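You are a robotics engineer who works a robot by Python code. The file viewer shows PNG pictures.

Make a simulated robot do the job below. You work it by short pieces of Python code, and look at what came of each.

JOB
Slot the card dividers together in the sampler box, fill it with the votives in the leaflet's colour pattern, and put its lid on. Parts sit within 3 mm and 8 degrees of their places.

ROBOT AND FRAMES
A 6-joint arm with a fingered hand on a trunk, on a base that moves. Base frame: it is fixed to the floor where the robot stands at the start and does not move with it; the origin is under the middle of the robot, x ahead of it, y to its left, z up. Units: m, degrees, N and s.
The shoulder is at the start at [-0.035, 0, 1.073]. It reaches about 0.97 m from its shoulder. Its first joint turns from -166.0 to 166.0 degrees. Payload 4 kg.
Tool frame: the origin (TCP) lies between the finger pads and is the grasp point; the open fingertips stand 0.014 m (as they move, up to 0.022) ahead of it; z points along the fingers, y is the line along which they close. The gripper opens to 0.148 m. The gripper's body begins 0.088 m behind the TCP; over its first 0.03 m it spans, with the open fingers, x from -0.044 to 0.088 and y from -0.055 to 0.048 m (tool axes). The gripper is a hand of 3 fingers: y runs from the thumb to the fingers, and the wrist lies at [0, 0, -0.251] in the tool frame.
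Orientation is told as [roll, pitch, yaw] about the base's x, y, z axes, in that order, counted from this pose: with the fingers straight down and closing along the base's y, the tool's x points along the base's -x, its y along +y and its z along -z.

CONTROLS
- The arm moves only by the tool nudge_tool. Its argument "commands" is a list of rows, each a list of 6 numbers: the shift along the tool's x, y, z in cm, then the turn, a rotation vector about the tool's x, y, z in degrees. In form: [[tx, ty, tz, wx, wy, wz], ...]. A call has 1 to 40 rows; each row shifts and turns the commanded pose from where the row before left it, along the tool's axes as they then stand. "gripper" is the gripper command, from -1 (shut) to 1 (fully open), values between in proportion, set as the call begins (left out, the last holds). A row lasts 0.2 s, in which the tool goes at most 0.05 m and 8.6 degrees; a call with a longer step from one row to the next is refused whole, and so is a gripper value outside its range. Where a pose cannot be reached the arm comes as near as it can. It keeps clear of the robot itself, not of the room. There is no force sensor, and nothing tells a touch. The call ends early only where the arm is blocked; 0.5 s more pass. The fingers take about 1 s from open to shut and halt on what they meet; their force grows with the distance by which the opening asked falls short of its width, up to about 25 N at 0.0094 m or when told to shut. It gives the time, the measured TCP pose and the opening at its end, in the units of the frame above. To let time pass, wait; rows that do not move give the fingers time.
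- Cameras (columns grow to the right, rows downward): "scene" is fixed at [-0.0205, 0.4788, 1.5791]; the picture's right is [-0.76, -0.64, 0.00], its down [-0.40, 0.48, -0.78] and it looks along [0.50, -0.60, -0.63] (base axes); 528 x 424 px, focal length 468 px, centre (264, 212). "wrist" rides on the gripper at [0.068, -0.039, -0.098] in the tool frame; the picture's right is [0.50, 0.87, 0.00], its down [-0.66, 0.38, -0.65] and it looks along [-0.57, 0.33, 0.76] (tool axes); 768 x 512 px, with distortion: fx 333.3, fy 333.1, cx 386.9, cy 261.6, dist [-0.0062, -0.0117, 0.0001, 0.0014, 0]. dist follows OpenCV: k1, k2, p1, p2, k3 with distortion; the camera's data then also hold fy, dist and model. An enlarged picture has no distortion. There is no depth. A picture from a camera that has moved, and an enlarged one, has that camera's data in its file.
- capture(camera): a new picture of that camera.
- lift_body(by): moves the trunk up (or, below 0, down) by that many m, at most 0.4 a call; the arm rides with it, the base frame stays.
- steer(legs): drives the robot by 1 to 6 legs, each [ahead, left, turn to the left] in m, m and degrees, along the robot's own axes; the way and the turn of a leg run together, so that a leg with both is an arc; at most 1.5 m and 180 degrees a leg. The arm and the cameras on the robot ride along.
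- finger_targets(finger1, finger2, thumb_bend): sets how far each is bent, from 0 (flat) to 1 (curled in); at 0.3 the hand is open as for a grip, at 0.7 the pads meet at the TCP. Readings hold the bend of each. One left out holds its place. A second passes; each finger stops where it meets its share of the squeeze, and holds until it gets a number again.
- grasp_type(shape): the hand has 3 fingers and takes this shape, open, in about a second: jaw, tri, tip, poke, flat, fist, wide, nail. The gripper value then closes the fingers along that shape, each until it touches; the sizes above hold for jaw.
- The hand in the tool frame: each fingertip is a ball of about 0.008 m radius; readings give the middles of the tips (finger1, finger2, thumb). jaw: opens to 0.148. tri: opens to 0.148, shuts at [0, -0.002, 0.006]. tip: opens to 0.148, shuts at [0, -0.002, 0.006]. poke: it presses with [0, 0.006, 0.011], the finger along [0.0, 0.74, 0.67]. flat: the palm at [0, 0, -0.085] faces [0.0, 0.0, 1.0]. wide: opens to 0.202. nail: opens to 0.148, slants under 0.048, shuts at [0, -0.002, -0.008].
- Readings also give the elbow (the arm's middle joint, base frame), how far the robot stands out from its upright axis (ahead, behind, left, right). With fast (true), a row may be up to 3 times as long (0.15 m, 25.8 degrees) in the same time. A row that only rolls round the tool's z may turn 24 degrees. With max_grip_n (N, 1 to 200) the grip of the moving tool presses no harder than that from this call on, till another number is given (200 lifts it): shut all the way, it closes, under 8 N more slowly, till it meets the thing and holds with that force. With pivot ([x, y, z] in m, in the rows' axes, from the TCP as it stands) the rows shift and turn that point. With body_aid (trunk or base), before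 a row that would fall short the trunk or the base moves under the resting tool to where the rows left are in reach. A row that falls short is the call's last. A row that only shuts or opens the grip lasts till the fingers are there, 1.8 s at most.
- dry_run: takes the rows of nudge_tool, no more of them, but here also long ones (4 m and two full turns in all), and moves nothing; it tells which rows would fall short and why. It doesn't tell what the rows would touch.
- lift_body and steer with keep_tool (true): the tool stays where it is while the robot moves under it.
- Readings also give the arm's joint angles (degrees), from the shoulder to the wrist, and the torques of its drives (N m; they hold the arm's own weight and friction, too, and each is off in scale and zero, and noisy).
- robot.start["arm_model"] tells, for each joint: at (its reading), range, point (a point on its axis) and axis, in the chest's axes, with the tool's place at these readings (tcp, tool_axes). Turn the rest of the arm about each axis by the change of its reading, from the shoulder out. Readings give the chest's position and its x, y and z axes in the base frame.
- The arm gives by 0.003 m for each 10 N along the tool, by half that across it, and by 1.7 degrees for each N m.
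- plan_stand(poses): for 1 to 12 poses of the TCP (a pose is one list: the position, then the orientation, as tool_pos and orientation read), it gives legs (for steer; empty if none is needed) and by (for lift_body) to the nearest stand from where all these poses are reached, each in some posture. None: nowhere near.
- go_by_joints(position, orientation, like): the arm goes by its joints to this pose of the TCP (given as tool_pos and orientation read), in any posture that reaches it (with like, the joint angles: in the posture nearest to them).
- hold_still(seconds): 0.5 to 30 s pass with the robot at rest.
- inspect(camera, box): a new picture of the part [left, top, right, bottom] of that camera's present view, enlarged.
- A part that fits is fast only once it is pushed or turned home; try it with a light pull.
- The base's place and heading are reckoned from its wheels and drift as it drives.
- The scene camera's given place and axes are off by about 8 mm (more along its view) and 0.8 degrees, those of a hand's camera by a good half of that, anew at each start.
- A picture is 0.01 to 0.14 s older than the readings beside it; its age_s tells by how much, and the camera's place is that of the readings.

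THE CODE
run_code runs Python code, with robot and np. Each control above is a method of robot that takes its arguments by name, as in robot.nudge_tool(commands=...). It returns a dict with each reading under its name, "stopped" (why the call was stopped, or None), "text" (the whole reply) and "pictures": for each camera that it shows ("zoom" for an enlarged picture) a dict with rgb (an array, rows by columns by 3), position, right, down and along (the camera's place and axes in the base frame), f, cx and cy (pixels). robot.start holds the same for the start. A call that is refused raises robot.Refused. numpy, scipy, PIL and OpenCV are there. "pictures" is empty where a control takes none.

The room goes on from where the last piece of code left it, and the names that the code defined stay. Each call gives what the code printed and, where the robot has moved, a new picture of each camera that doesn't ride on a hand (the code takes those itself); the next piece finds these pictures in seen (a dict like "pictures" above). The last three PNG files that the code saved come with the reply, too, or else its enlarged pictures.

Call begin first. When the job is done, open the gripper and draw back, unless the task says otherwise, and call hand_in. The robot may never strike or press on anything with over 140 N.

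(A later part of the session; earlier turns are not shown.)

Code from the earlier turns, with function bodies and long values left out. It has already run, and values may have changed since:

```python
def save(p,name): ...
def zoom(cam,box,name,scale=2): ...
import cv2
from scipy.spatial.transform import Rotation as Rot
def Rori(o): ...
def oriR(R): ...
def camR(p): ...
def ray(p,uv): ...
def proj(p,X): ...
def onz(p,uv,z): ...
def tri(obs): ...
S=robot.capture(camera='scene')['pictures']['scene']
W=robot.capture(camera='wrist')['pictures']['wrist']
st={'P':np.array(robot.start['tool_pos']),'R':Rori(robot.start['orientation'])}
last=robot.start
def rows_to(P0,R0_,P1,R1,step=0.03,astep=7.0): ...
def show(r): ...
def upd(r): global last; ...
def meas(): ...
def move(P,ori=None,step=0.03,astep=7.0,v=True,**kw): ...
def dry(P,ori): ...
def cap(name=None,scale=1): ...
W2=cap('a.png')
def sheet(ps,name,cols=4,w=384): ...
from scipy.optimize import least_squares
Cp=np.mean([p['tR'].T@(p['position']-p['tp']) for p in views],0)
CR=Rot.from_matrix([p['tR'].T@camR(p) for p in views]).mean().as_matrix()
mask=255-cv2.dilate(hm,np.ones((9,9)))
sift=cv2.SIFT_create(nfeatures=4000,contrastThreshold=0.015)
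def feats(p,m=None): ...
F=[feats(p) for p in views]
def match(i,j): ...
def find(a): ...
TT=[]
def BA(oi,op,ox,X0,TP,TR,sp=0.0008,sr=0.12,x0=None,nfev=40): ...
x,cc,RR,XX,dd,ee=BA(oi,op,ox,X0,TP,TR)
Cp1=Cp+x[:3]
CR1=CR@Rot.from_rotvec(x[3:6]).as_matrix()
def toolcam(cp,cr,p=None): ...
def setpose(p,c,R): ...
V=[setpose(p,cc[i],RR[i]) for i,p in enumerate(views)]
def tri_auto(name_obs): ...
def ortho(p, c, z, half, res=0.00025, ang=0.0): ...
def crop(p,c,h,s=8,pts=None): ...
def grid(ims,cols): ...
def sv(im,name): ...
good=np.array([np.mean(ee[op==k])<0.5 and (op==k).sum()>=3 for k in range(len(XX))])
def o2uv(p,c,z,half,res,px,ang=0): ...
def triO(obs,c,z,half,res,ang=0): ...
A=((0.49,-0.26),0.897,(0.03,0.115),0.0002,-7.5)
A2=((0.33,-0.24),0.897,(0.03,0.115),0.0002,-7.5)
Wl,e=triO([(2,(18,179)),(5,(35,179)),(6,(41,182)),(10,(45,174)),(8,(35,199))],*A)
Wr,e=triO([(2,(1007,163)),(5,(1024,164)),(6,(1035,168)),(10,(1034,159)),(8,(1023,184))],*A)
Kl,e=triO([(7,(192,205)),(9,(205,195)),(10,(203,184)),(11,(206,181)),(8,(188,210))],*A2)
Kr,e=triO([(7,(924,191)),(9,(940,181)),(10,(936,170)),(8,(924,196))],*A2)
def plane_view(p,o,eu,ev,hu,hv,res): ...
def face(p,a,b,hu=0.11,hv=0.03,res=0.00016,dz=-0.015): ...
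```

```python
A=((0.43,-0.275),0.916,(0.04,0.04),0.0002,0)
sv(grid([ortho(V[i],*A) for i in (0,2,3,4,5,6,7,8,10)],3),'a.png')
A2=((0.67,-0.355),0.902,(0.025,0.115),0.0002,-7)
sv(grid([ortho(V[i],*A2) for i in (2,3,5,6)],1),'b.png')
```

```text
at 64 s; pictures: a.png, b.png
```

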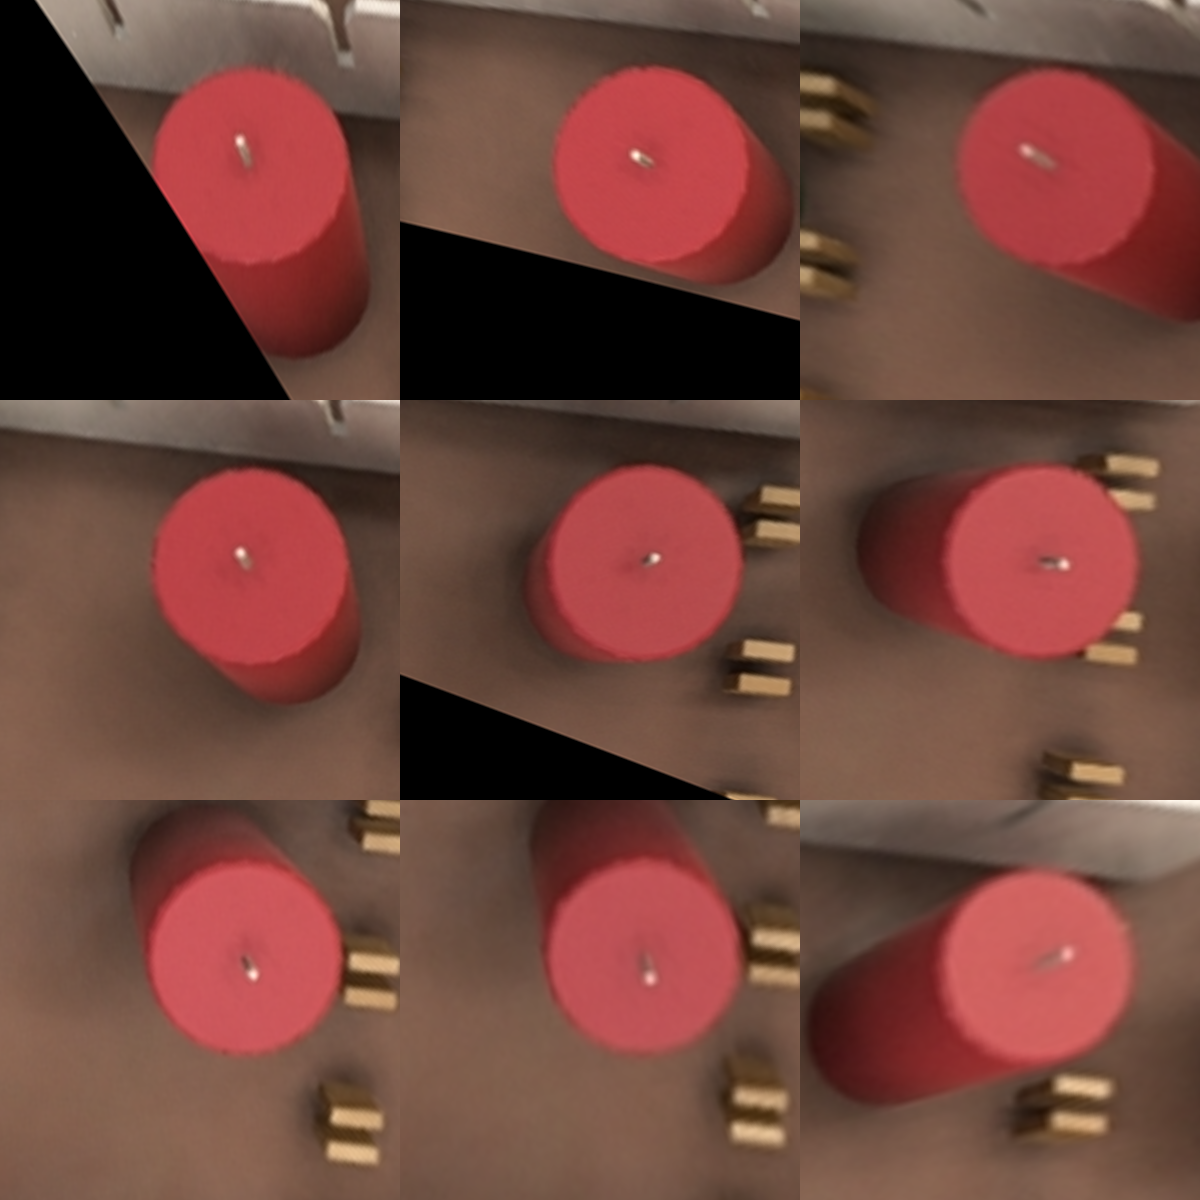

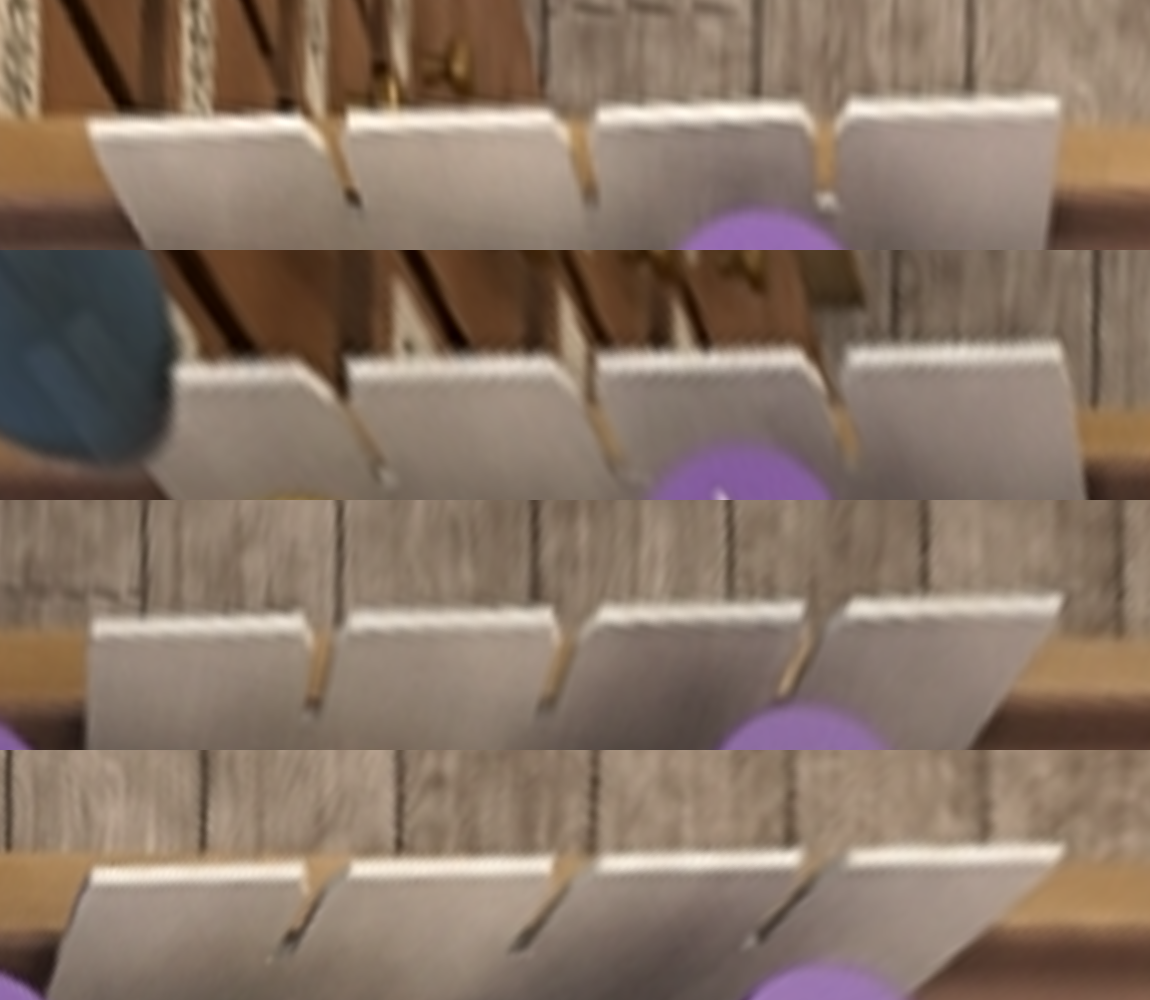

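```python
from scipy.ndimage import map_coordinates,gaussian_filter1d
def samp(p,X):
    sh=X.shape[:-1]; uv=proj(p,X.reshape(-1,3)).astype(np.float32)
    im=p['rgb'].astype(np.float32)
    out=np.stack([map_coordinates(im[...,k],[uv[:,1],uv[:,0]],order=1,cval=np.nan) for k in range(3)],-1)
    return out.reshape(*sh,3),uv.reshape(*sh,2)
def fit_top(p,c,z,R=0.0193,win=0.005,m=None,free=False):
    c=np.array(c[:2],float); th=np.linspace(0,2*np.pi,90,endpoint=False); u=np.c_[np.cos(th),np.sin(th)]
    for w in (win,0.0025,0.0015):
        rs=R+np.arange(-w,w,0.0001); X=np.zeros((90,len(rs),3)); X[...,:2]=c+u[:,None]*rs[None,:,None]; X[...,2]=z
        I,uv=samp(p,X); ok=np.isfinite(I).all((1,2))
        if m is not None:
            q=np.clip(uv[:,len(rs)//2].round().astype(int),0,[767,511]); ok&=m[q[:,1],q[:,0]]>0
        if ok.sum()<35: return None
        g=np.linalg.norm(gaussian_filter1d(np.nan_to_num(I),3,axis=1,order=1),axis=2); k=g.argmax(1); P=(c+u*rs[k][:,None])[ok]
        s=least_squares(lambda x:(np.linalg.norm(P-x[:2],axis=1)-(x[2] if free else R))*1000,np.r_[c,R],loss='cauchy',f_scale=0.25,x_scale=1e-3); c=s.x[:2]
    return np.r_[c,z],s.x[2],float((abs(s.fun)<0.4).sum()/90)
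vot={'P1':(0.6402,-0.231),'R1':(0.5831,-0.1961),'Y1':(0.6194,-0.3081),'Y2':(0.5464,-0.2816),'P2':(0.6207,-0.3899),'P3':(0.5213,-0.3786),'G1':(0.4527,-0.1777),'R2':(0.4362,-0.2836),'G2':(0.4359,-0.386),'R3':(0.3629,-0.3766),'Y3':(0.3239,-0.4749),'G3':(0.6236,-0.5678)}
VOT={}
for n,c in vot.items():
    c=np.array(c)+[0.001,0.0]-(np.array(c)-[0.43,-0.28])*0.02; 
    for it in range(2):
        obs=[];rr=[]
        for i in range(13):
            f=fit_top(V[i],c,0.9145,m=mask,free=it>0,win=0.009 if it==0 else 0.003)
            if f and f[2]>0.6: obs.append((V[i],proj(V[i],f[0])[0]));rr.append(f[1])
        if len(obs)<2: print(n,'few');break
        X,e=tri(obs); c=X[:2]
    VOT[n]=X; print(n,X,e,np.round(np.mean(rr),4))
A=((0.45,-0.525),0.902,(0.12,0.125),0.00035,-7)
sv(grid([ortho(V[i],*A) for i in (0,1,2,7)],2),'a.png')
```

```text
P1 few
P1 [0.715  0.1471 1.0953] [0.2, 0.1, 0.1, 0.2] 0.0193
R1 [ 0.5787 -0.1917  0.9135] [0.1, 0.2, 0.3, 0.2, 0.2, 0.3] 0.0194
Y1 [ 0.6161 -0.3034  0.9135] [0.2, 0.2, 0.2, 0.2, 0.3, 0.3, 0.3, 0.2] 0.0197
Y2 [ 0.5428 -0.2758  0.9136] [0.5, 0.2, 0.1, 0.1, 0.4, 0.2, 0.3, 0.3, 0.2, 0.2, 0.3] 0.0196
P2 [ 0.6173 -0.3874  0.9138] [0.3, 0.2, 0.2, 0.3] 0.0193
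P3 [ 0.5176 -0.3745  0.9136] [0.2, 0.1, 0.3, 0.1, 0.2, 0.2, 0.2, 0.1, 0.2] 0.0193
G1 [ 0.4502 -0.1739  0.9133] [0.2, 0.1, 0.0, 0.5, 0.4, 0.3, 0.2, 0.2, 0.4] 0.0196
R2 [ 0.4376 -0.2845  0.9138] [0.6, 0.2, 0.0, 0.0, 0.3, 0.3, 0.2, 0.1, 0.7, 0.3] 0.0194
G2 [ 0.4331 -0.3821  0.9136] [0.5, 0.2, 0.1, 0.1, 0.3, 0.1, 0.2, 0.1, 0.2, 0.2] 0.0196
R3 [ 0.3604 -0.3725  0.9137] [0.7, 0.3, 0.1, 0.1, 0.3, 0.3] 0.0194
Y3 [ 0.325  -0.4743  0.914 ] [0.2, 0.1, 0.2, 0.1] 0.0197
G3 few
G3 [ 0.325  -0.4743  0.914 ] [0.2, 0.1, 0.2, 0.1] 0.0193
at 64 s; pictures: a.png
```

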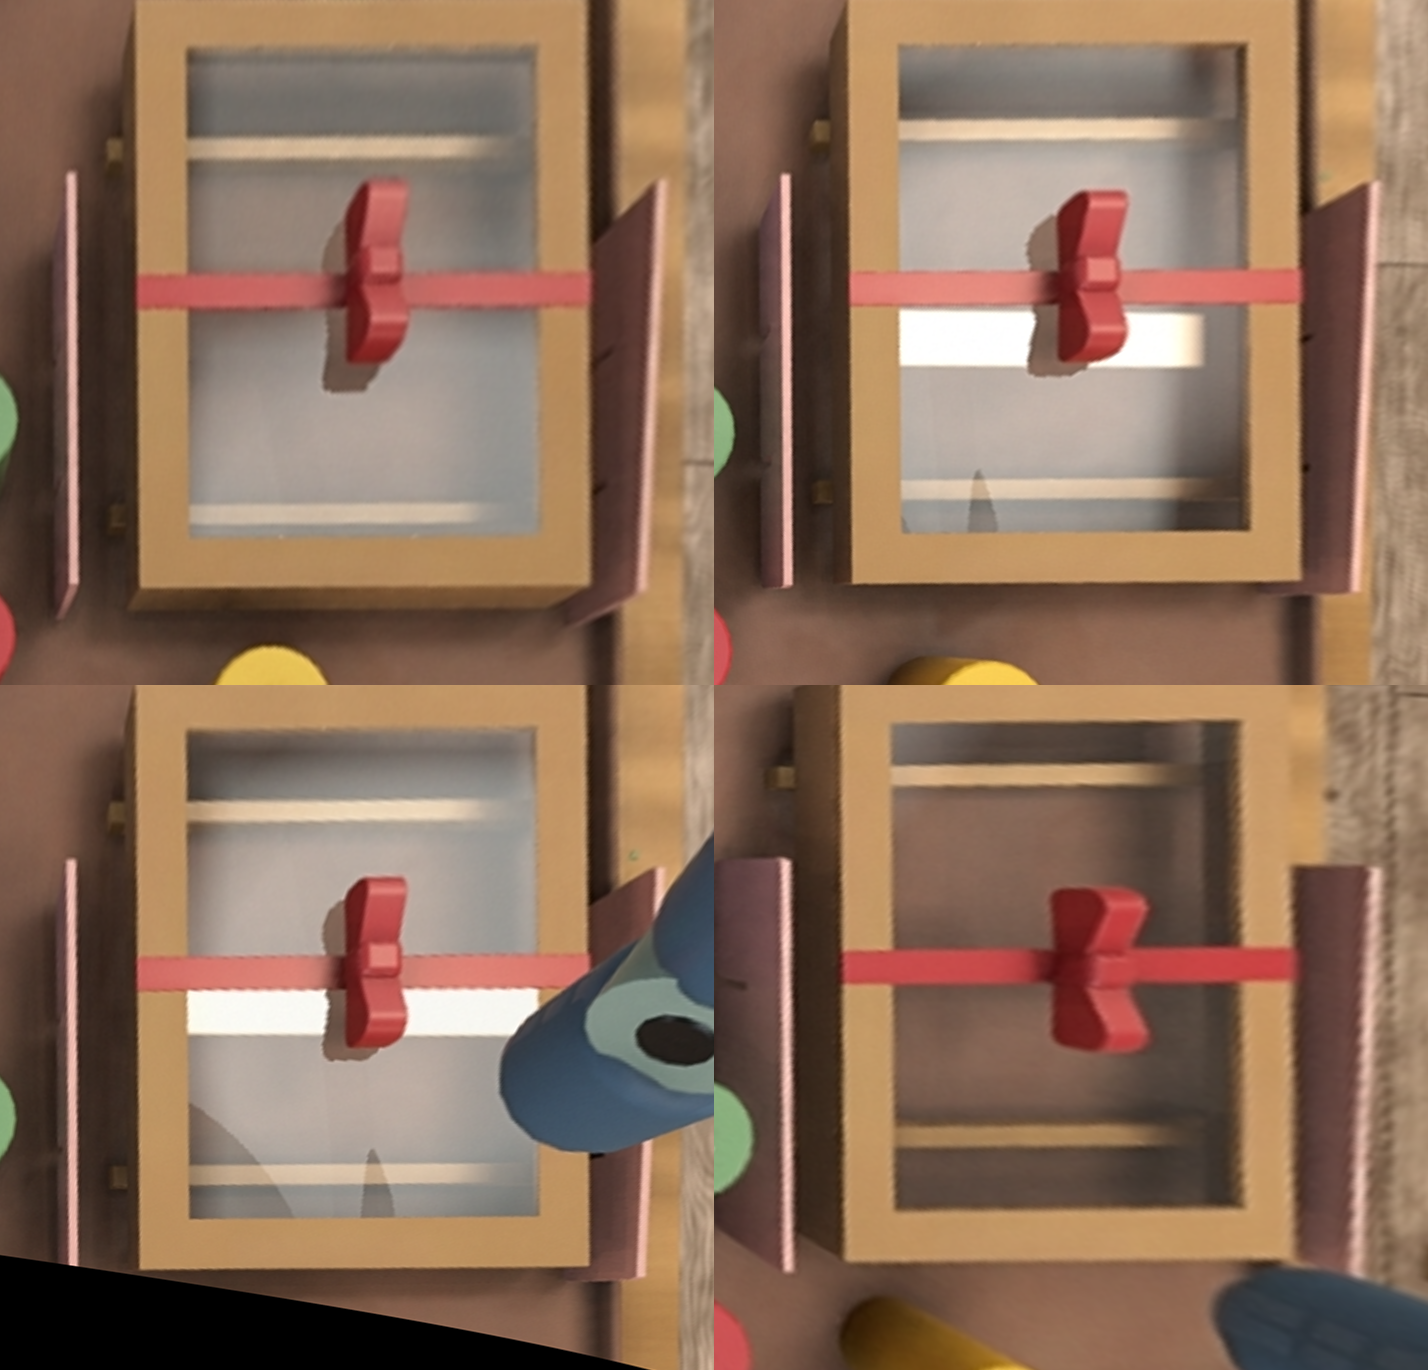

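```python
# feature map
mapX=[];mapD=[]
for k,t in enumerate(TT):
    if good[k] and XX[k,2]>0.8 and XX[k,0]<0.9:
        for i,a in t: mapX.append(XX[k]);mapD.append(F[i][1][a])
mapX=np.array(mapX);mapD=np.array(mapD);print(len(mapX))
r=move([0.40,-0.10,1.08],[0,0,-90])
def insp(cam,box):
    p=dict(robot.inspect(camera=cam,box=[float(b) for b in box])['pictures']['zoom']); p['tp'],p['tR']=meas(); return p
def feats2(p,m=None):
    g=cv2.cvtColor(p['rgb'],cv2.COLOR_RGB2GRAY); kp,de=sift.detectAndCompute(g,m)
    uv=np.array([k.pt for k in kp])-0.25; de=np.sqrt(de/de.sum(1,keepdims=True)).astype(np.float32); return uv,de
def mapmatch(p,m=None,rad=25,ratio=0.8):
    uv,de=feats2(p,m); pr=proj(p,mapX); fr=(mapX-p['position'])@np.array(p['along'])>0.05
    Dm=np.sqrt(np.maximum(2-2*de@mapD.T,0)); near=(np.linalg.norm(uv[:,None]-pr[None],axis=2)<rad)&fr[None]
    Dm[~near]=9; k=Dm.argmin(1); ok=Dm.min(1)<0.42
    return uv[ok],mapX[k[ok]]
Z=[insp('scene',b) for b in ([0,100,130,204],[100,100,230,204],[20,190,150,294],[120,170,250,274],[40,230,170,334])]
print({k:v for k,v in Z[0].items() if k not in('rgb','tR')})
mm=[mapmatch(z,rad=50) for z in Z]; print([len(a) for a,b in mm])
def adj(p,x): return setpose(p,np.array(p['position'])+x[:3],Rot.from_rotvec(x[3:]).as_matrix()@camR(p))
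def rs(x): return np.concatenate([(proj(adj(z,x),X)-uv).ravel() for z,(uv,X) in zip(Z,mm)])
xs=np.zeros(6)
for fs in (10,3,1): xs=least_squares(rs,xs,loss='cauchy',f_scale=fs,x_scale=1e-3).x
e=np.linalg.norm(rs(xs).reshape(-1,2),axis=1); print(xs[:3]*1000,np.degrees(xs[3:]),(e<2).sum(),len(e),np.median(e))
Sc=adj(S,xs); print(proj(Sc,[[0.5454,0.2874,0.9218],[0.5195,0.0874,0.9218],[0.3704,0.107,0.9218],[0.3955,0.306,0.9218],VOT['Y3'],VOT['G1']]))
```

```text
1306
t 65.7 pos [0.4032, -0.1, 1.0806] ori [0.2, 0.2, -89.6] w 0.1481 J [14.4, 8.0, 0.0, 111.5, 2.2, 54.3, -15.9] stop None
   err mm [3.2 0.  0.6]
{'position': array([-0.0205,  0.4788,  1.5791]), 'right': array([-0.7645, -0.6446,  0.    ]), 'down': array([-0.4032,  0.4782, -0.7802]), 'along': array([ 0.503 , -0.5965, -0.6255]), 'f': 1899.4, 'cx': 1072.2, 'cy': 455.7, 'age_s': 0.117, 'tp': array([ 0.4032, -0.1   ,  1.0806])}
[7, 10, 53, 89, 66]
[ 0.9937 -2.0862 -1.394 ] [0.2108 0.1612 0.0858] 197 225 0.5201914732903714
[[ 85.358  321.5754]
 [182.1749 265.1442]
 [230.7832 310.2201]
 [130.3329 379.862 ]
 [406.2104 179.2129]
 [291.7102 217.8896]]
at 66 s; pictures: scene, 132_zoom.png, 133_zoom.png, 134_zoom.png
```

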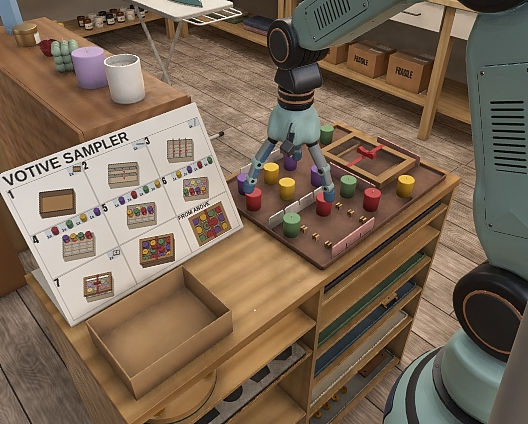

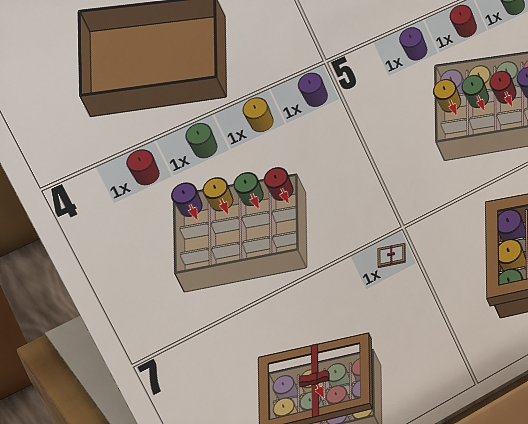

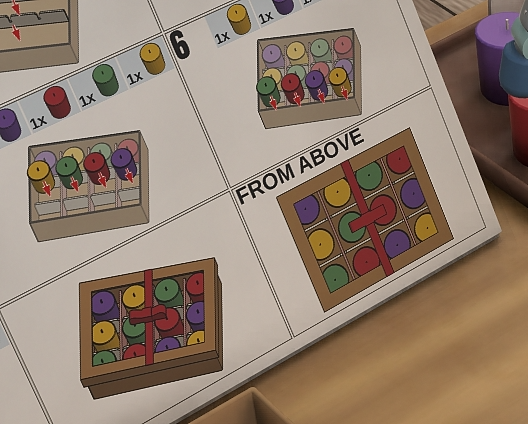

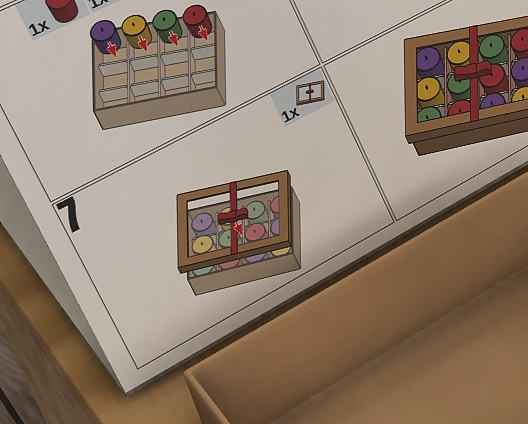

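```python
def sz(X,hw=45,hh=None):
    c=proj(Sc,X)[0]; hh=hh or hw*424/528
    b=[c[0]-hw,c[1]-hh,c[0]+hw,c[1]+hh]
    dx=max(0,-b[0])-max(0,b[2]-528); dy=max(0,-b[1])-max(0,b[3]-424)
    return adj(insp('scene',[b[0]+dx,b[1]+dy,b[2]+dx,b[3]+dy]),xs)
def grip(w,n=5,**kw):
    g=-1 if w<=0 else min(1,w/0.148*2-1)
    r=upd(robot.nudge_tool(commands=[[0]*6]*n,gripper=float(g),**kw)); print('grip',w,'->',r['gripper_width'],r['bend'],r['fingertips']); return r
def mmgrid(im,hu,hv,res,stepm=0.01):
    im=im.copy()
    for u in np.arange(-np.floor(hu/stepm),np.floor(hu/stepm)+1)*stepm:
        for v in np.arange(-np.floor(hv/stepm),np.floor(hv/stepm)+1)*stepm:
            cv2.circle(im,(int((hu+u)/res),int((hv-v)/res)),2 if (u==0 or v==0) else 1,(255,255,0),-1)
    return im
r=move([0.40,0.02,1.0],[0,0,-48])
ims=[];wims=[]
for w in (0.06,0.039,0.02,0.009):
    grip(w); tp,tR=meas(); z=sz(tp+[0,0,0.03],50)
    ims.append(mmgrid(plane_view(z,tp+[0,0,0.04],tR[:,1],-tR[:,2],0.07,0.065,0.0002),0.07,0.065,0.0002)); wims.append(cap()['rgb'])
sv(grid(ims,2),'a.png'); sv(grid(wims,2),'b.png')
```

```text
t 67.3 pos [0.4016, 0.021, 1.0002] ori [0.1, -0.1, -47.8] w 0.1481 J [-2.8, 13.5, 0.0, 119.1, -0.3, 41.0, -39.2] stop None
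   err mm [1.6 1.  0.2]
grip 0.06 -> 0.0594 [0.54, 0.54, 0.54] [[0.032, 0.019, 0.0062], [-0.0315, 0.0192, 0.006], [0.0004, -0.0381, 0.0062]]
grip 0.039 -> 0.0392 [0.6, 0.6, 0.6] [[0.0226, 0.0132, 0.0057], [-0.0238, 0.0145, 0.0061], [-0.0001, -0.0275, 0.0063]]
grip 0.02 -> 0.0205 [0.65, 0.65, 0.65] [[0.0147, 0.0084, 0.0061], [-0.0147, 0.0084, 0.0059], [0.0002, -0.0165, 0.0057]]
grip 0.009 -> 0.0097 [0.68, 0.68, 0.67] [[0.0108, 0.0065, 0.0059], [-0.0102, 0.0066, 0.0055], [0.0002, -0.0123, 0.0061]]
at 75 s; pictures: scene, a.png, b.png
```

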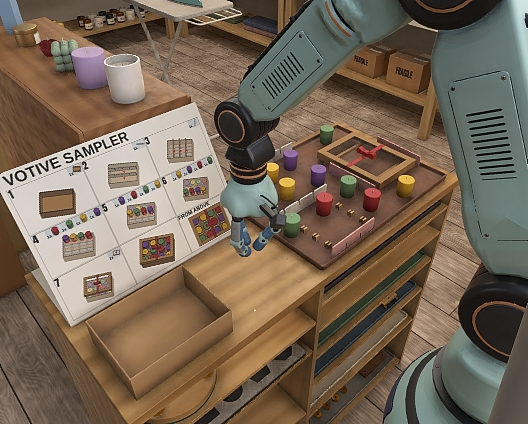

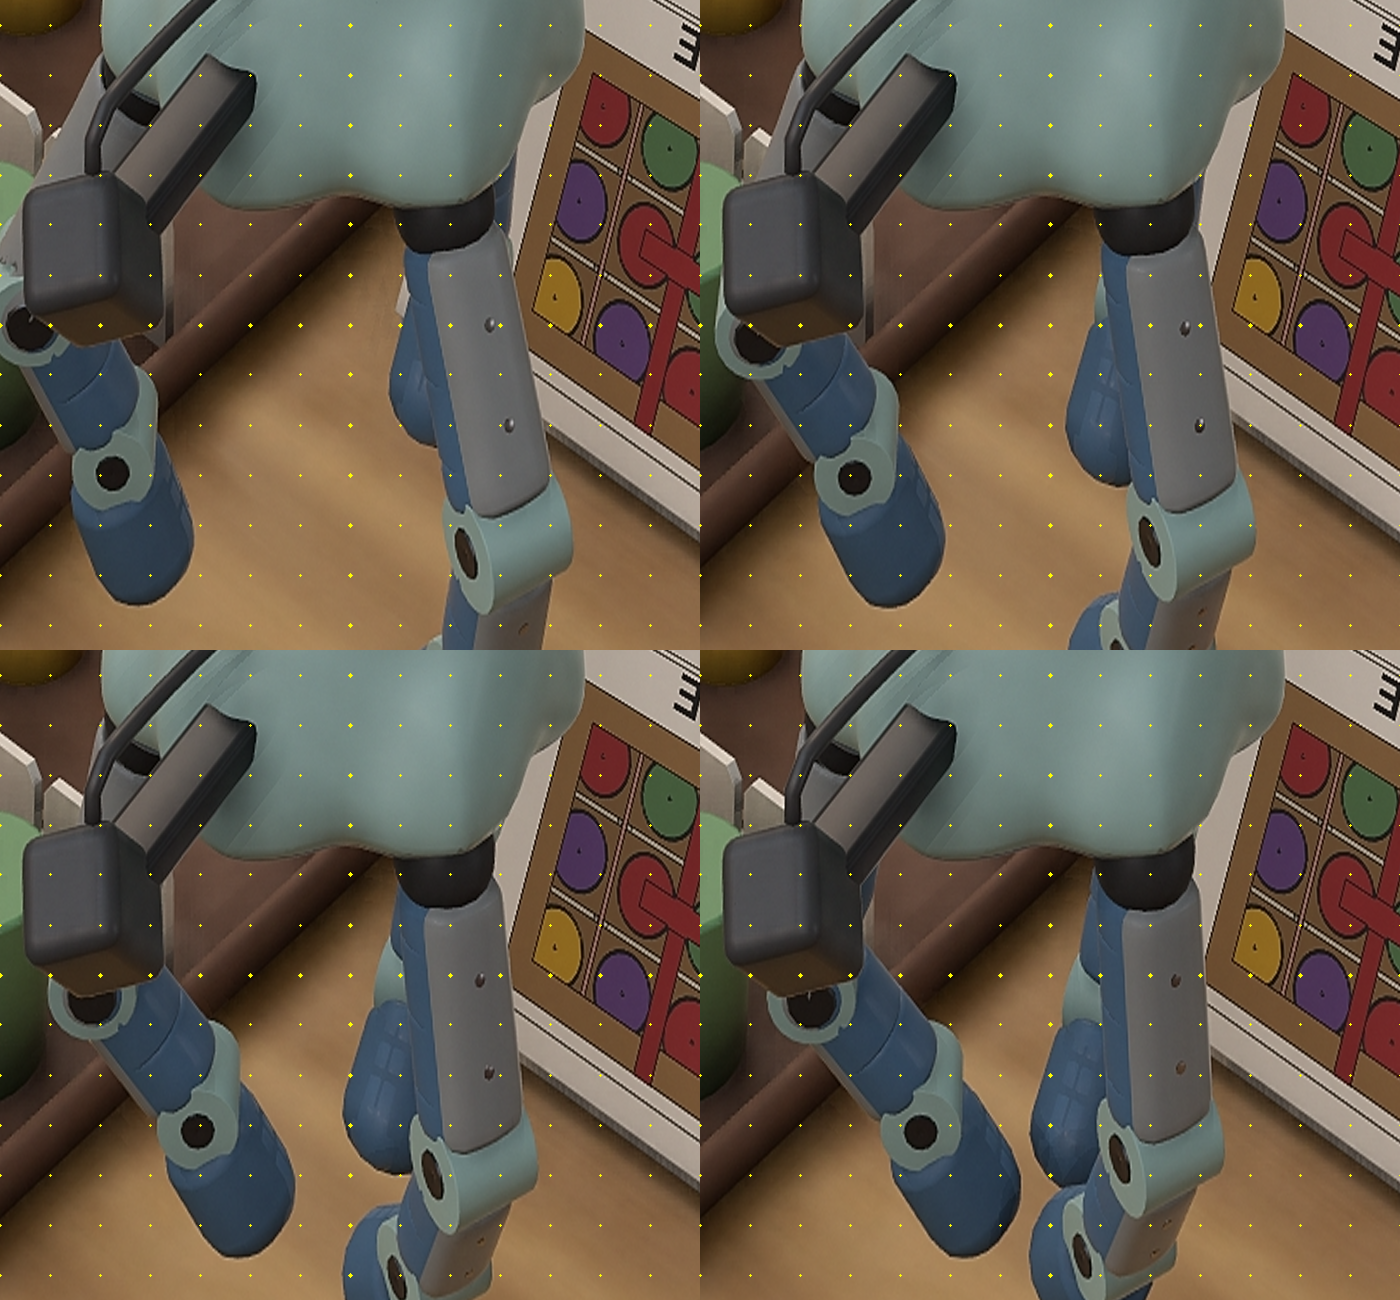

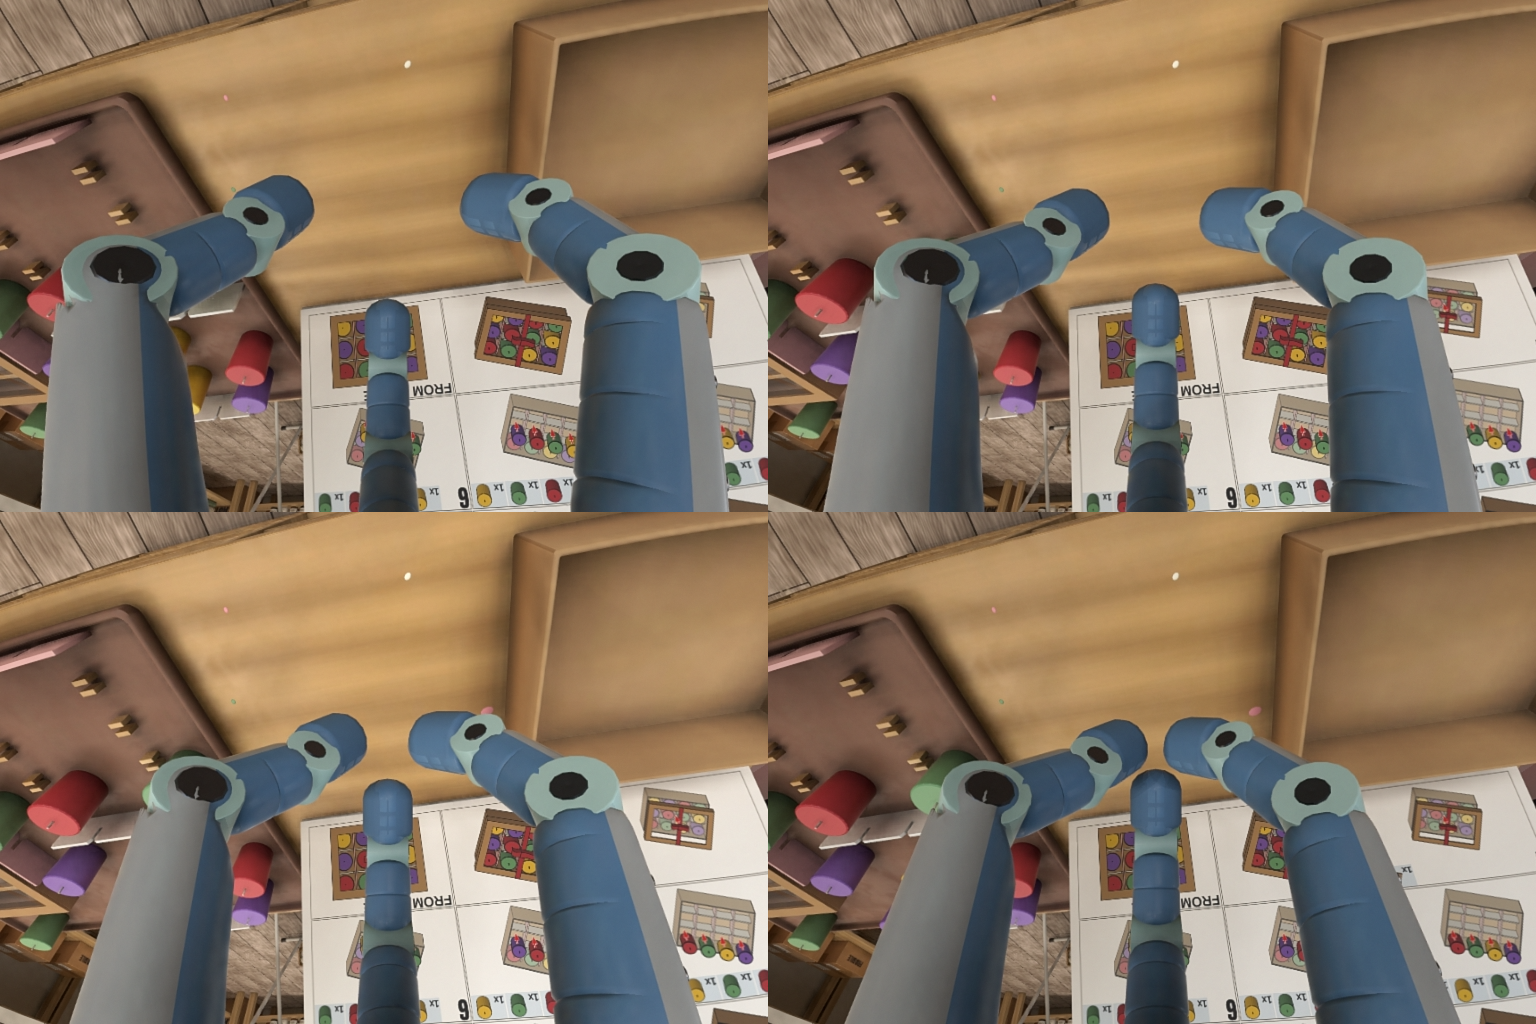

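```python
ims=[]
for sh,w in (('tri',0.039),('tip',0.039),('nail',0.039),('nail',0.009)):
    if last['shape']!=sh: upd(robot.grasp_type(shape=sh))
    grip(w); tp,tR=meas(); z=sz(tp+[0,0,0.02],45)
    ims.append(mmgrid(plane_view(z,tp+[0,0,0.03],tR[:,1],-tR[:,2],0.07,0.06,0.0002),0.07,0.06,0.0002))
sv(grid(ims,2),'a.png')
upd(robot.grasp_type(shape='jaw'));
```

```text
grip 0.039 -> 0.039 [0.59, 0.6, 0.59] [[0.0235, 0.0137, 0.0059], [-0.0229, 0.0133, 0.0065], [-0.0001, -0.0269, 0.0064]]
grip 0.039 -> 0.0391 [0.6, 0.6, 0.6] [[0.0233, 0.0133, 0.0064], [-0.0222, 0.0124, 0.0052], [-0.0003, -0.0279, 0.0058]]
grip 0.039 -> 0.0396 [0.64, 0.64, 0.52] [[0.0229, 0.0135, -0.008], [-0.0244, 0.0135, -0.0083], [0.0002, -0.0277, -0.0089]]
grip 0.009 -> 0.0081 [0.73, 0.73, 0.61] [[0.0109, 0.0059, -0.0084], [-0.011, 0.006, -0.0079], [0.0, -0.0114, -0.0087]]
at 90 s; pictures: scene, a.png
```

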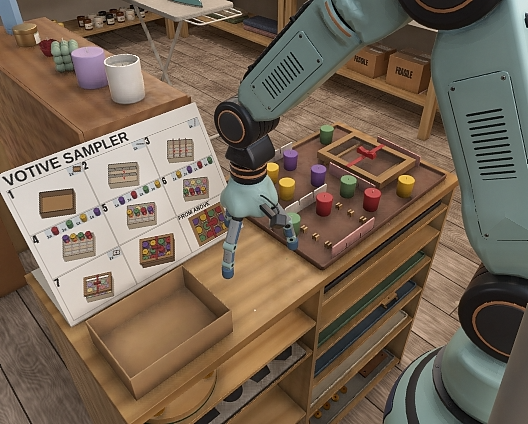

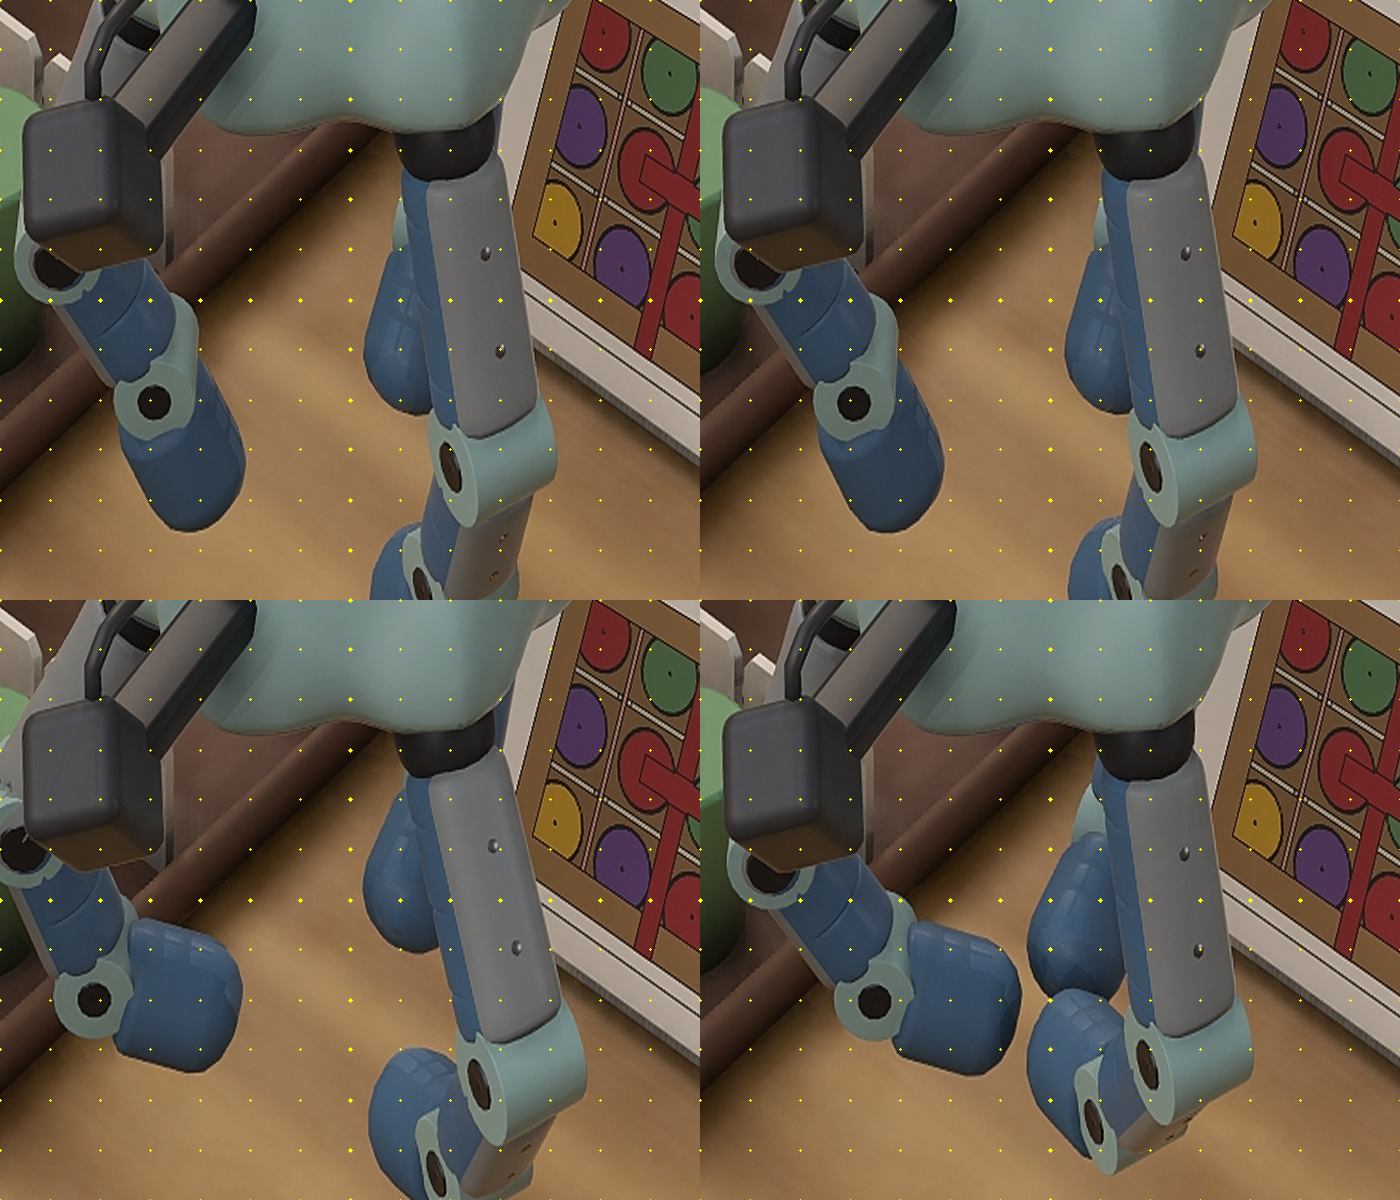

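```python
A=((0.31,-0.15),0.862,(0.06,0.5),0.0008,-7.3)
ims=[ortho(V[i],*A) for i in (0,10,11,14,19)]+[ortho(Sc,*A)]
for im in ims: im[75,::6]=(0,255,255)
sv(grid(ims,1),'a.png')
# foot of the cabinet from the first pictures
print(onz(W2 if 0 else W,(414,96),0.0), onz(W2,(397,107),0.0), onz(W2,(402,270),0.862))
```

```text
[ 0.3199 -0.112   0.    ] [ 0.257  -0.6387  0.    ] [ 0.2406 -0.6431  0.862 ]
at 90 s; pictures: a.png
```

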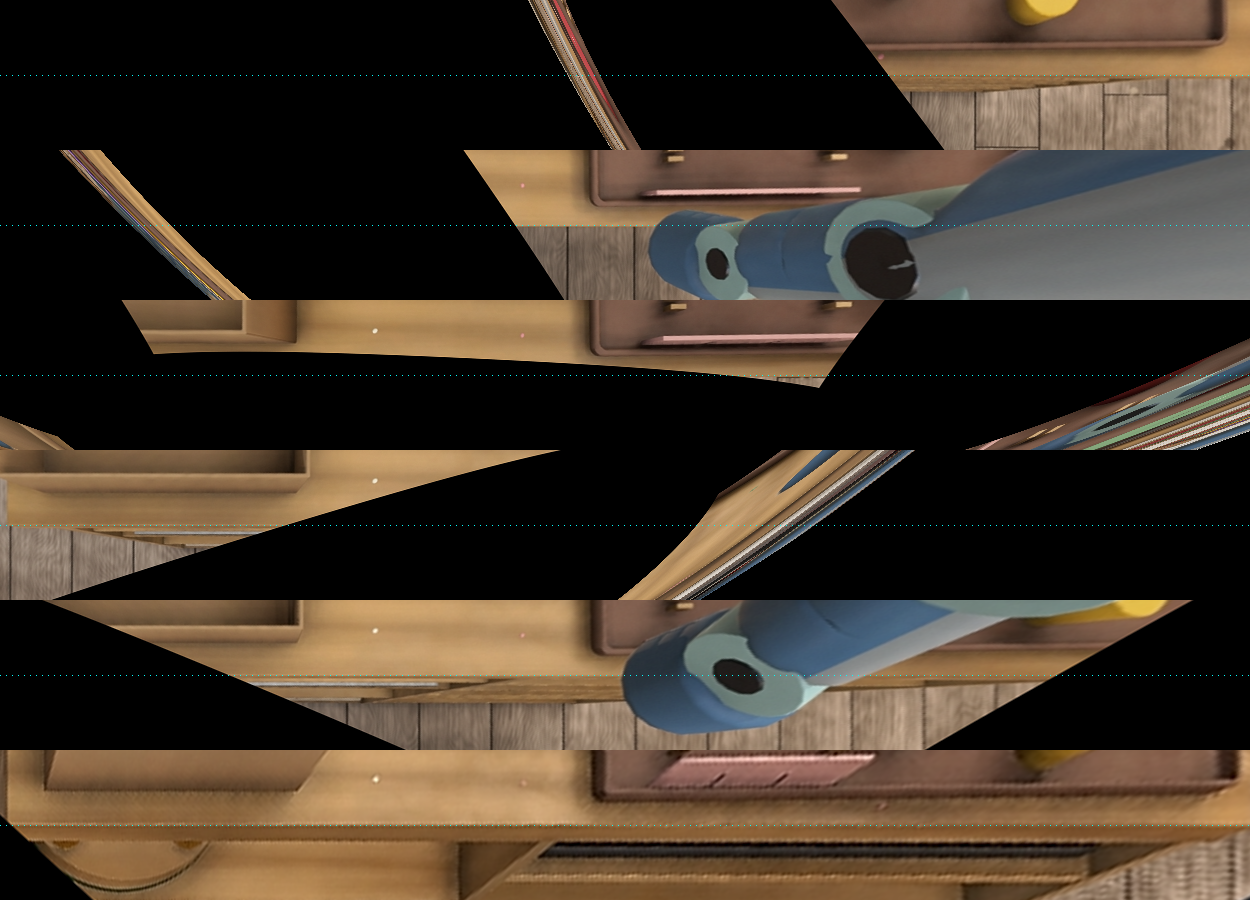

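```python
move([0.40,0.10,1.08],[0,0,-70])
r=upd(robot.steer(legs=[[0,0,-7.3],[0,-0.17,0]])); print(r['text'])
r=upd(robot.steer(legs=[[0.032,0,0]])); print(r['text'])
```

```text
t 91.7 pos [0.4002, 0.0997, 1.0794] ori [0.1, -0.3, -69.8] w 0.1478 J [-14.3, 7.7, 0.0, 111.8, -2.3, 54.3, -4.7] stop None
   err mm [ 0.2 -0.3 -0.6]
clock: 94.6
tool_pos: [0.3892, -0.1185, 1.0796]
orientation: [0.1, -0.2, -77.0]
gripper_width: 0.1478
shape: jaw
bend: [0.3, 0.3, 0.3]
fingertips: [[0.0712, 0.041, 0.0059], [-0.0706, 0.0413, 0.0062], [0.0003, -0.0825, 0.0059]]
joint angles: [-14.2, 7.8, 0.0, 111.8, -2.1, 54.3, -5.0]
joint torques: [-0.42, -9.89, -0.15, -6.26, 0.05, 0.06, 0.0]
elbow: [0.0864, -0.1574, 1.5004]
trunk travel left (down, up): [-0.294, 0.023]
robot x, y, heading: [-0.0179, -0.1634, -7.6]
stands out: [0.476, 0.261, 0.358, 0.26]
chest position: [-0.0689, -0.1596, 1.1497]
chest axes: [[0.9859, -0.1279, -0.1082], [0.1286, 0.9917, -0.0005], [0.1074, -0.0134, 0.9941]]
clock: 95.8
tool_pos: [0.4208, -0.1235, 1.08]
orientation: [0.1, -0.2, -77.0]
gripper_width: 0.1478
shape: jaw
bend: [0.3, 0.3, 0.3]
fingertips: [[0.0712, 0.041, 0.0059], [-0.0706, 0.0413, 0.0062], [0.0003, -0.0825, 0.0059]]
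joint angles: [-14.2, 7.8, 0.0, 111.8, -2.1, 54.3, -5.0]
joint torques: [-0.28, -9.97, -0.01, -5.84, 0.19, -0.04, -0.07]
elbow: [0.1208, -0.1592, 1.5002]
trunk travel left (down, up): [-0.294, 0.023]
robot x, y, heading: [0.0074, -0.1658, -7.6]
stands out: [0.478, 0.261, 0.357, 0.26]
chest position: [-0.0366, -0.1637, 1.1507]
chest axes: [[0.9858, -0.1277, -0.1093], [0.1284, 0.9917, 0.0], [0.1084, -0.014, 0.994]]
at 96 s; pictures: scene
```

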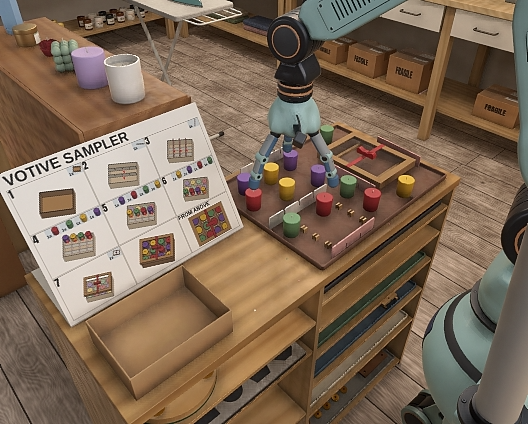

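```python
T={'R':np.eye(3),'t':np.zeros(3)}
def meas(): return T['R']@np.array(last['tool_pos'])+T['t'],T['R']@Rori(last['orientation'])
def cap(name=None,scale=1):
    p=dict(robot.capture(camera='wrist')['pictures']['wrist'])
    tp,tR=meas()
    cR=T['R']@camR(p); tR2=cR@CR.T; tR=Rot.from_matrix([tR,tR2]).mean().as_matrix()
    tp2=T['R']@np.array(p['position'])+T['t']-tR@Cp; tp=(tp+tp2)/2
    p['rp'],p['rR']=tp,tR; p['cp'],p['cR']=st['P'].copy(),st['R'].copy()
    p=settool(p,tp,tR)
    if name: sv(cv2.resize(p['rgb'],None,fx=scale,fy=scale,interpolation=cv2.INTER_CUBIC),name)
    return p
def settool(p,tp,tR):
    q=setpose(p,tp+tR@Cp1,tR@CR1); q['tp'],q['tR']=tp,tR; return q
def dtool(p,x): return settool(p,p['tp']+x[:3],Rot.from_rotvec(x[3:6]).as_matrix()@p['tR'])
def loc(p,rad=10,sp=0.0007,sr=0.1,v=True):
    uv,X=mapmatch(p,rad=rad)
    if len(uv)<6:
        if v: print('loc: few',len(uv))
        return p
    x=np.zeros(6)
    for fs in (rad/2,1.5,0.6):
        def f(x):
            e=(proj(dtool(p,x),X)-uv); n=np.linalg.norm(e,axis=1,keepdims=True)
            e=e/(n+1e-9)*fs*np.sqrt(np.log1p((n/fs)**2))/0.4
            return np.r_[e.ravel(),x[:3]/sp,x[3:]/np.radians(sr)]
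        x=least_squares(f,x,x_scale=1e-3).x
    q=dtool(p,x); e=np.linalg.norm(proj(q,X)-uv,axis=1); q['inl']=int((e<0.8).sum())
    if v: print('loc n',len(e),'inl',q['inl'],'med %.2f'%np.median(e),'d',(x[:3]*1000).round(2),np.degrees(x[3:]).round(2))
    return q
st['P'],st['R']=meas()
L=[]
for P,o in [([0.42,-0.06,1.06],[0,0,-60]),([0.42,0.05,1.06],[0,0,-30]),([0.44,0.15,1.04],[0,0,-70]),([0.45,0.22,1.03],[0,0,-97]),([0.46,0.18,1.02],[0,0,-10]),([0.46,0.2,1.02],[0,0,30])]:
    move(P,o,v=False); upd(robot.hold_still(seconds=0.5)); L.append(loc(cap(),rad=30,sp=0.02,sr=1.0))
```

```text
loc n 69 inl 50 med 0.33 d [ 0.   -0.28  0.11] [0.07 0.02 0.21]
loc n 147 inl 129 med 0.26 d [-0.55 -0.47  0.18] [-0.01 -0.08  0.07]
loc n 117 inl 88 med 0.38 d [-1.23 -0.41  0.29] [-0.03 -0.04  0.25]
loc n 123 inl 93 med 0.32 d [-1.79 -0.53 -0.15] [-0.18 -0.25  0.16]
loc n 100 inl 68 med 0.43 d [-0.97 -0.19  0.85] [ 0.19 -0.04  0.2 ]
loc n 55 inl 37 med 0.51 d [-1.   -0.42 -0.97] [-0.02 -0.46  0.14]
at 109 s; pictures: scene
```

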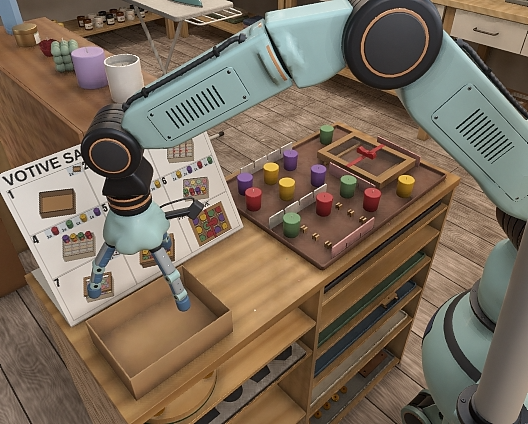

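```python
a=np.mean([Rot.from_matrix(p['tR']@p['rR'].T).as_rotvec()[2] for p in L]); T['R']=Rot.from_rotvec([0,0,a]).as_matrix(); T['t']=np.mean([p['tp']-T['R']@p['rp'] for p in L],0); print(np.degrees(a),T['t'])
def rebase(ps):
    dR=Rot.from_matrix([p['cR'].T@p['tR'] for p in ps]).mean().as_matrix(); d=np.mean([p['tp']-p['cp'] for p in ps],0); print('true-cmd',np.array([(p['tp']-p['cp'])*1000 for p in ps]).round(2),np.array([Rot.from_matrix(p['tR']@p['cR'].T).as_rotvec(degrees=True) for p in ps]).round(2))
rebase(L)
def wz(p,X,hw=100):
    # enlarged wrist picture about the 3D point X, with the pose of p
    c=proj(p,X)[0]; hh=hw*2/3
    b=np.array([c[0]-hw,c[1]-hh,c[0]+hw,c[1]+hh]); dx=max(0,-b[0])-max(0,b[2]-768); dy=max(0,-b[1])-max(0,b[3]-512)
    z=insp('wrist',b+[dx,dy,dx,dy]); raw=dict(z); z=setpose(z,p['position'],camR(p)); z['raw']=raw; return z
BOX={'c':np.array([0.4577,0.197,0.922]),'a':-7.35}
def bx(u,v,z=None):
    a=np.radians(BOX['a']); return np.array([BOX['c'][0]+u*np.cos(a)-v*np.sin(a),BOX['c'][1]+u*np.sin(a)+v*np.cos(a),BOX['c'][2] if z is None else z])
def tobx(X):
    a=np.radians(BOX['a']); d=np.array(X)[...,:2]-BOX['c'][:2]; return np.stack([d[...,0]*np.cos(a)+d[...,1]*np.sin(a),-d[...,0]*np.sin(a)+d[...,1]*np.cos(a)],-1)
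move([0.42,0.22,1.06],[0,0,-80]); upd(robot.hold_still(seconds=0.5)); p=loc(cap())
z=wz(p,bx(0.075,-0.1),100); print({k:v for k,v in z['raw'].items() if k not in('rgb','tR')}, z['rgb'].shape)
raw=robot.capture(camera='wrist')['pictures']['wrist']; print(raw['position'],raw['right'],raw['along'])
# check the pixel convention between the raw and the enlarged picture
zz=wz(p,[0.62,0.1,0.94],120)
g1=cv2.cvtColor(ortho(p,(0.62,0.1),0.94,(0.03,0.03),0.0002),cv2.COLOR_RGB2GRAY).astype(np.float32)
I,Jj=np.mgrid[0:zz['rgb'].shape[0],0:zz['rgb'].shape[1]]
d=np.stack([(Jj-zz['cx'])/zz['f'],(I-zz['cy'])/zz.get('fy',zz['f']),np.ones_like(I)],-1)@camR(zz).T
uv=proj(p,(p['position']+d).reshape(-1,3)).reshape(*I.shape,2).astype(np.float32)
g1=cv2.cvtColor(cv2.remap(p['rgb'],uv[...,0],uv[...,1],cv2.INTER_CUBIC),cv2.COLOR_RGB2GRAY).astype(np.float32); g2=cv2.GaussianBlur(cv2.cvtColor(zz['rgb'],cv2.COLOR_RGB2GRAY).astype(np.float32),(0,0),1.5)
print(cv2.findTransformECC(g1,g2,np.eye(2,3,dtype=np.float32),cv2.MOTION_TRANSLATION),zz['f']/333.3)
sv(z['rgb'],'a.png'); sv(p['rgb'],'b.png')
```

```text
0.17171395974622522 [-0.0005 -0.0017  0.0001]
true-cmd [[-0.18 -0.24 -0.12]
 [-1.82  0.43  0.  ]
 [-0.95 -0.07  1.06]
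 [-1.4   0.02 -1.25]
 [-0.79 -0.1  -0.18]
 [-1.41  1.43 -0.86]] [[-0.09  0.19  0.01]
 [-0.16 -0.01  0.05]
 [-0.13  0.04  0.48]
 [-0.11 -0.53  0.41]
 [-0.08  0.02  0.22]
 [-0.32 -0.53 -0.06]]
t 112.3 pos [0.4205, 0.2205, 1.0604] ori [0.2, -0.2, -80.3] w 0.1478 J [-51.3, 31.8, 0.0, 80.2, -5.7, 64.3, 36.6] stop None
   err mm [0.5 0.5 0.4]
loc n 140 inl 119 med 0.25 d [ 0.1  -0.32 -0.21] [-0.04  0.03 -0.03]
{'position': array([0.3682, 0.2833, 1.1596]), 'right': array([0.7676, 0.6409, 0.0009]), 'down': array([ 0.4826, -0.5789,  0.6574]), 'along': array([ 0.4219, -0.5041, -0.7536]), 'f': 1276.4, 'cx': 415.2, 'cy': 138.1, 'age_s': 0.102, 'tp': array([0.4193, 0.22  , 1.0602])} (512, 768, 3)
[0.3682 0.2833 1.1596] [0.7676 0.6409 0.0009] [ 0.4219 -0.5041 -0.7536]
(0.9959736624986286, array([[1.    , 0.    , 1.0601],
       [0.    , 1.    , 1.0129]], dtype=float32)) 3.1827182718271825
at 113 s; pictures: scene, a.png, b.png
```

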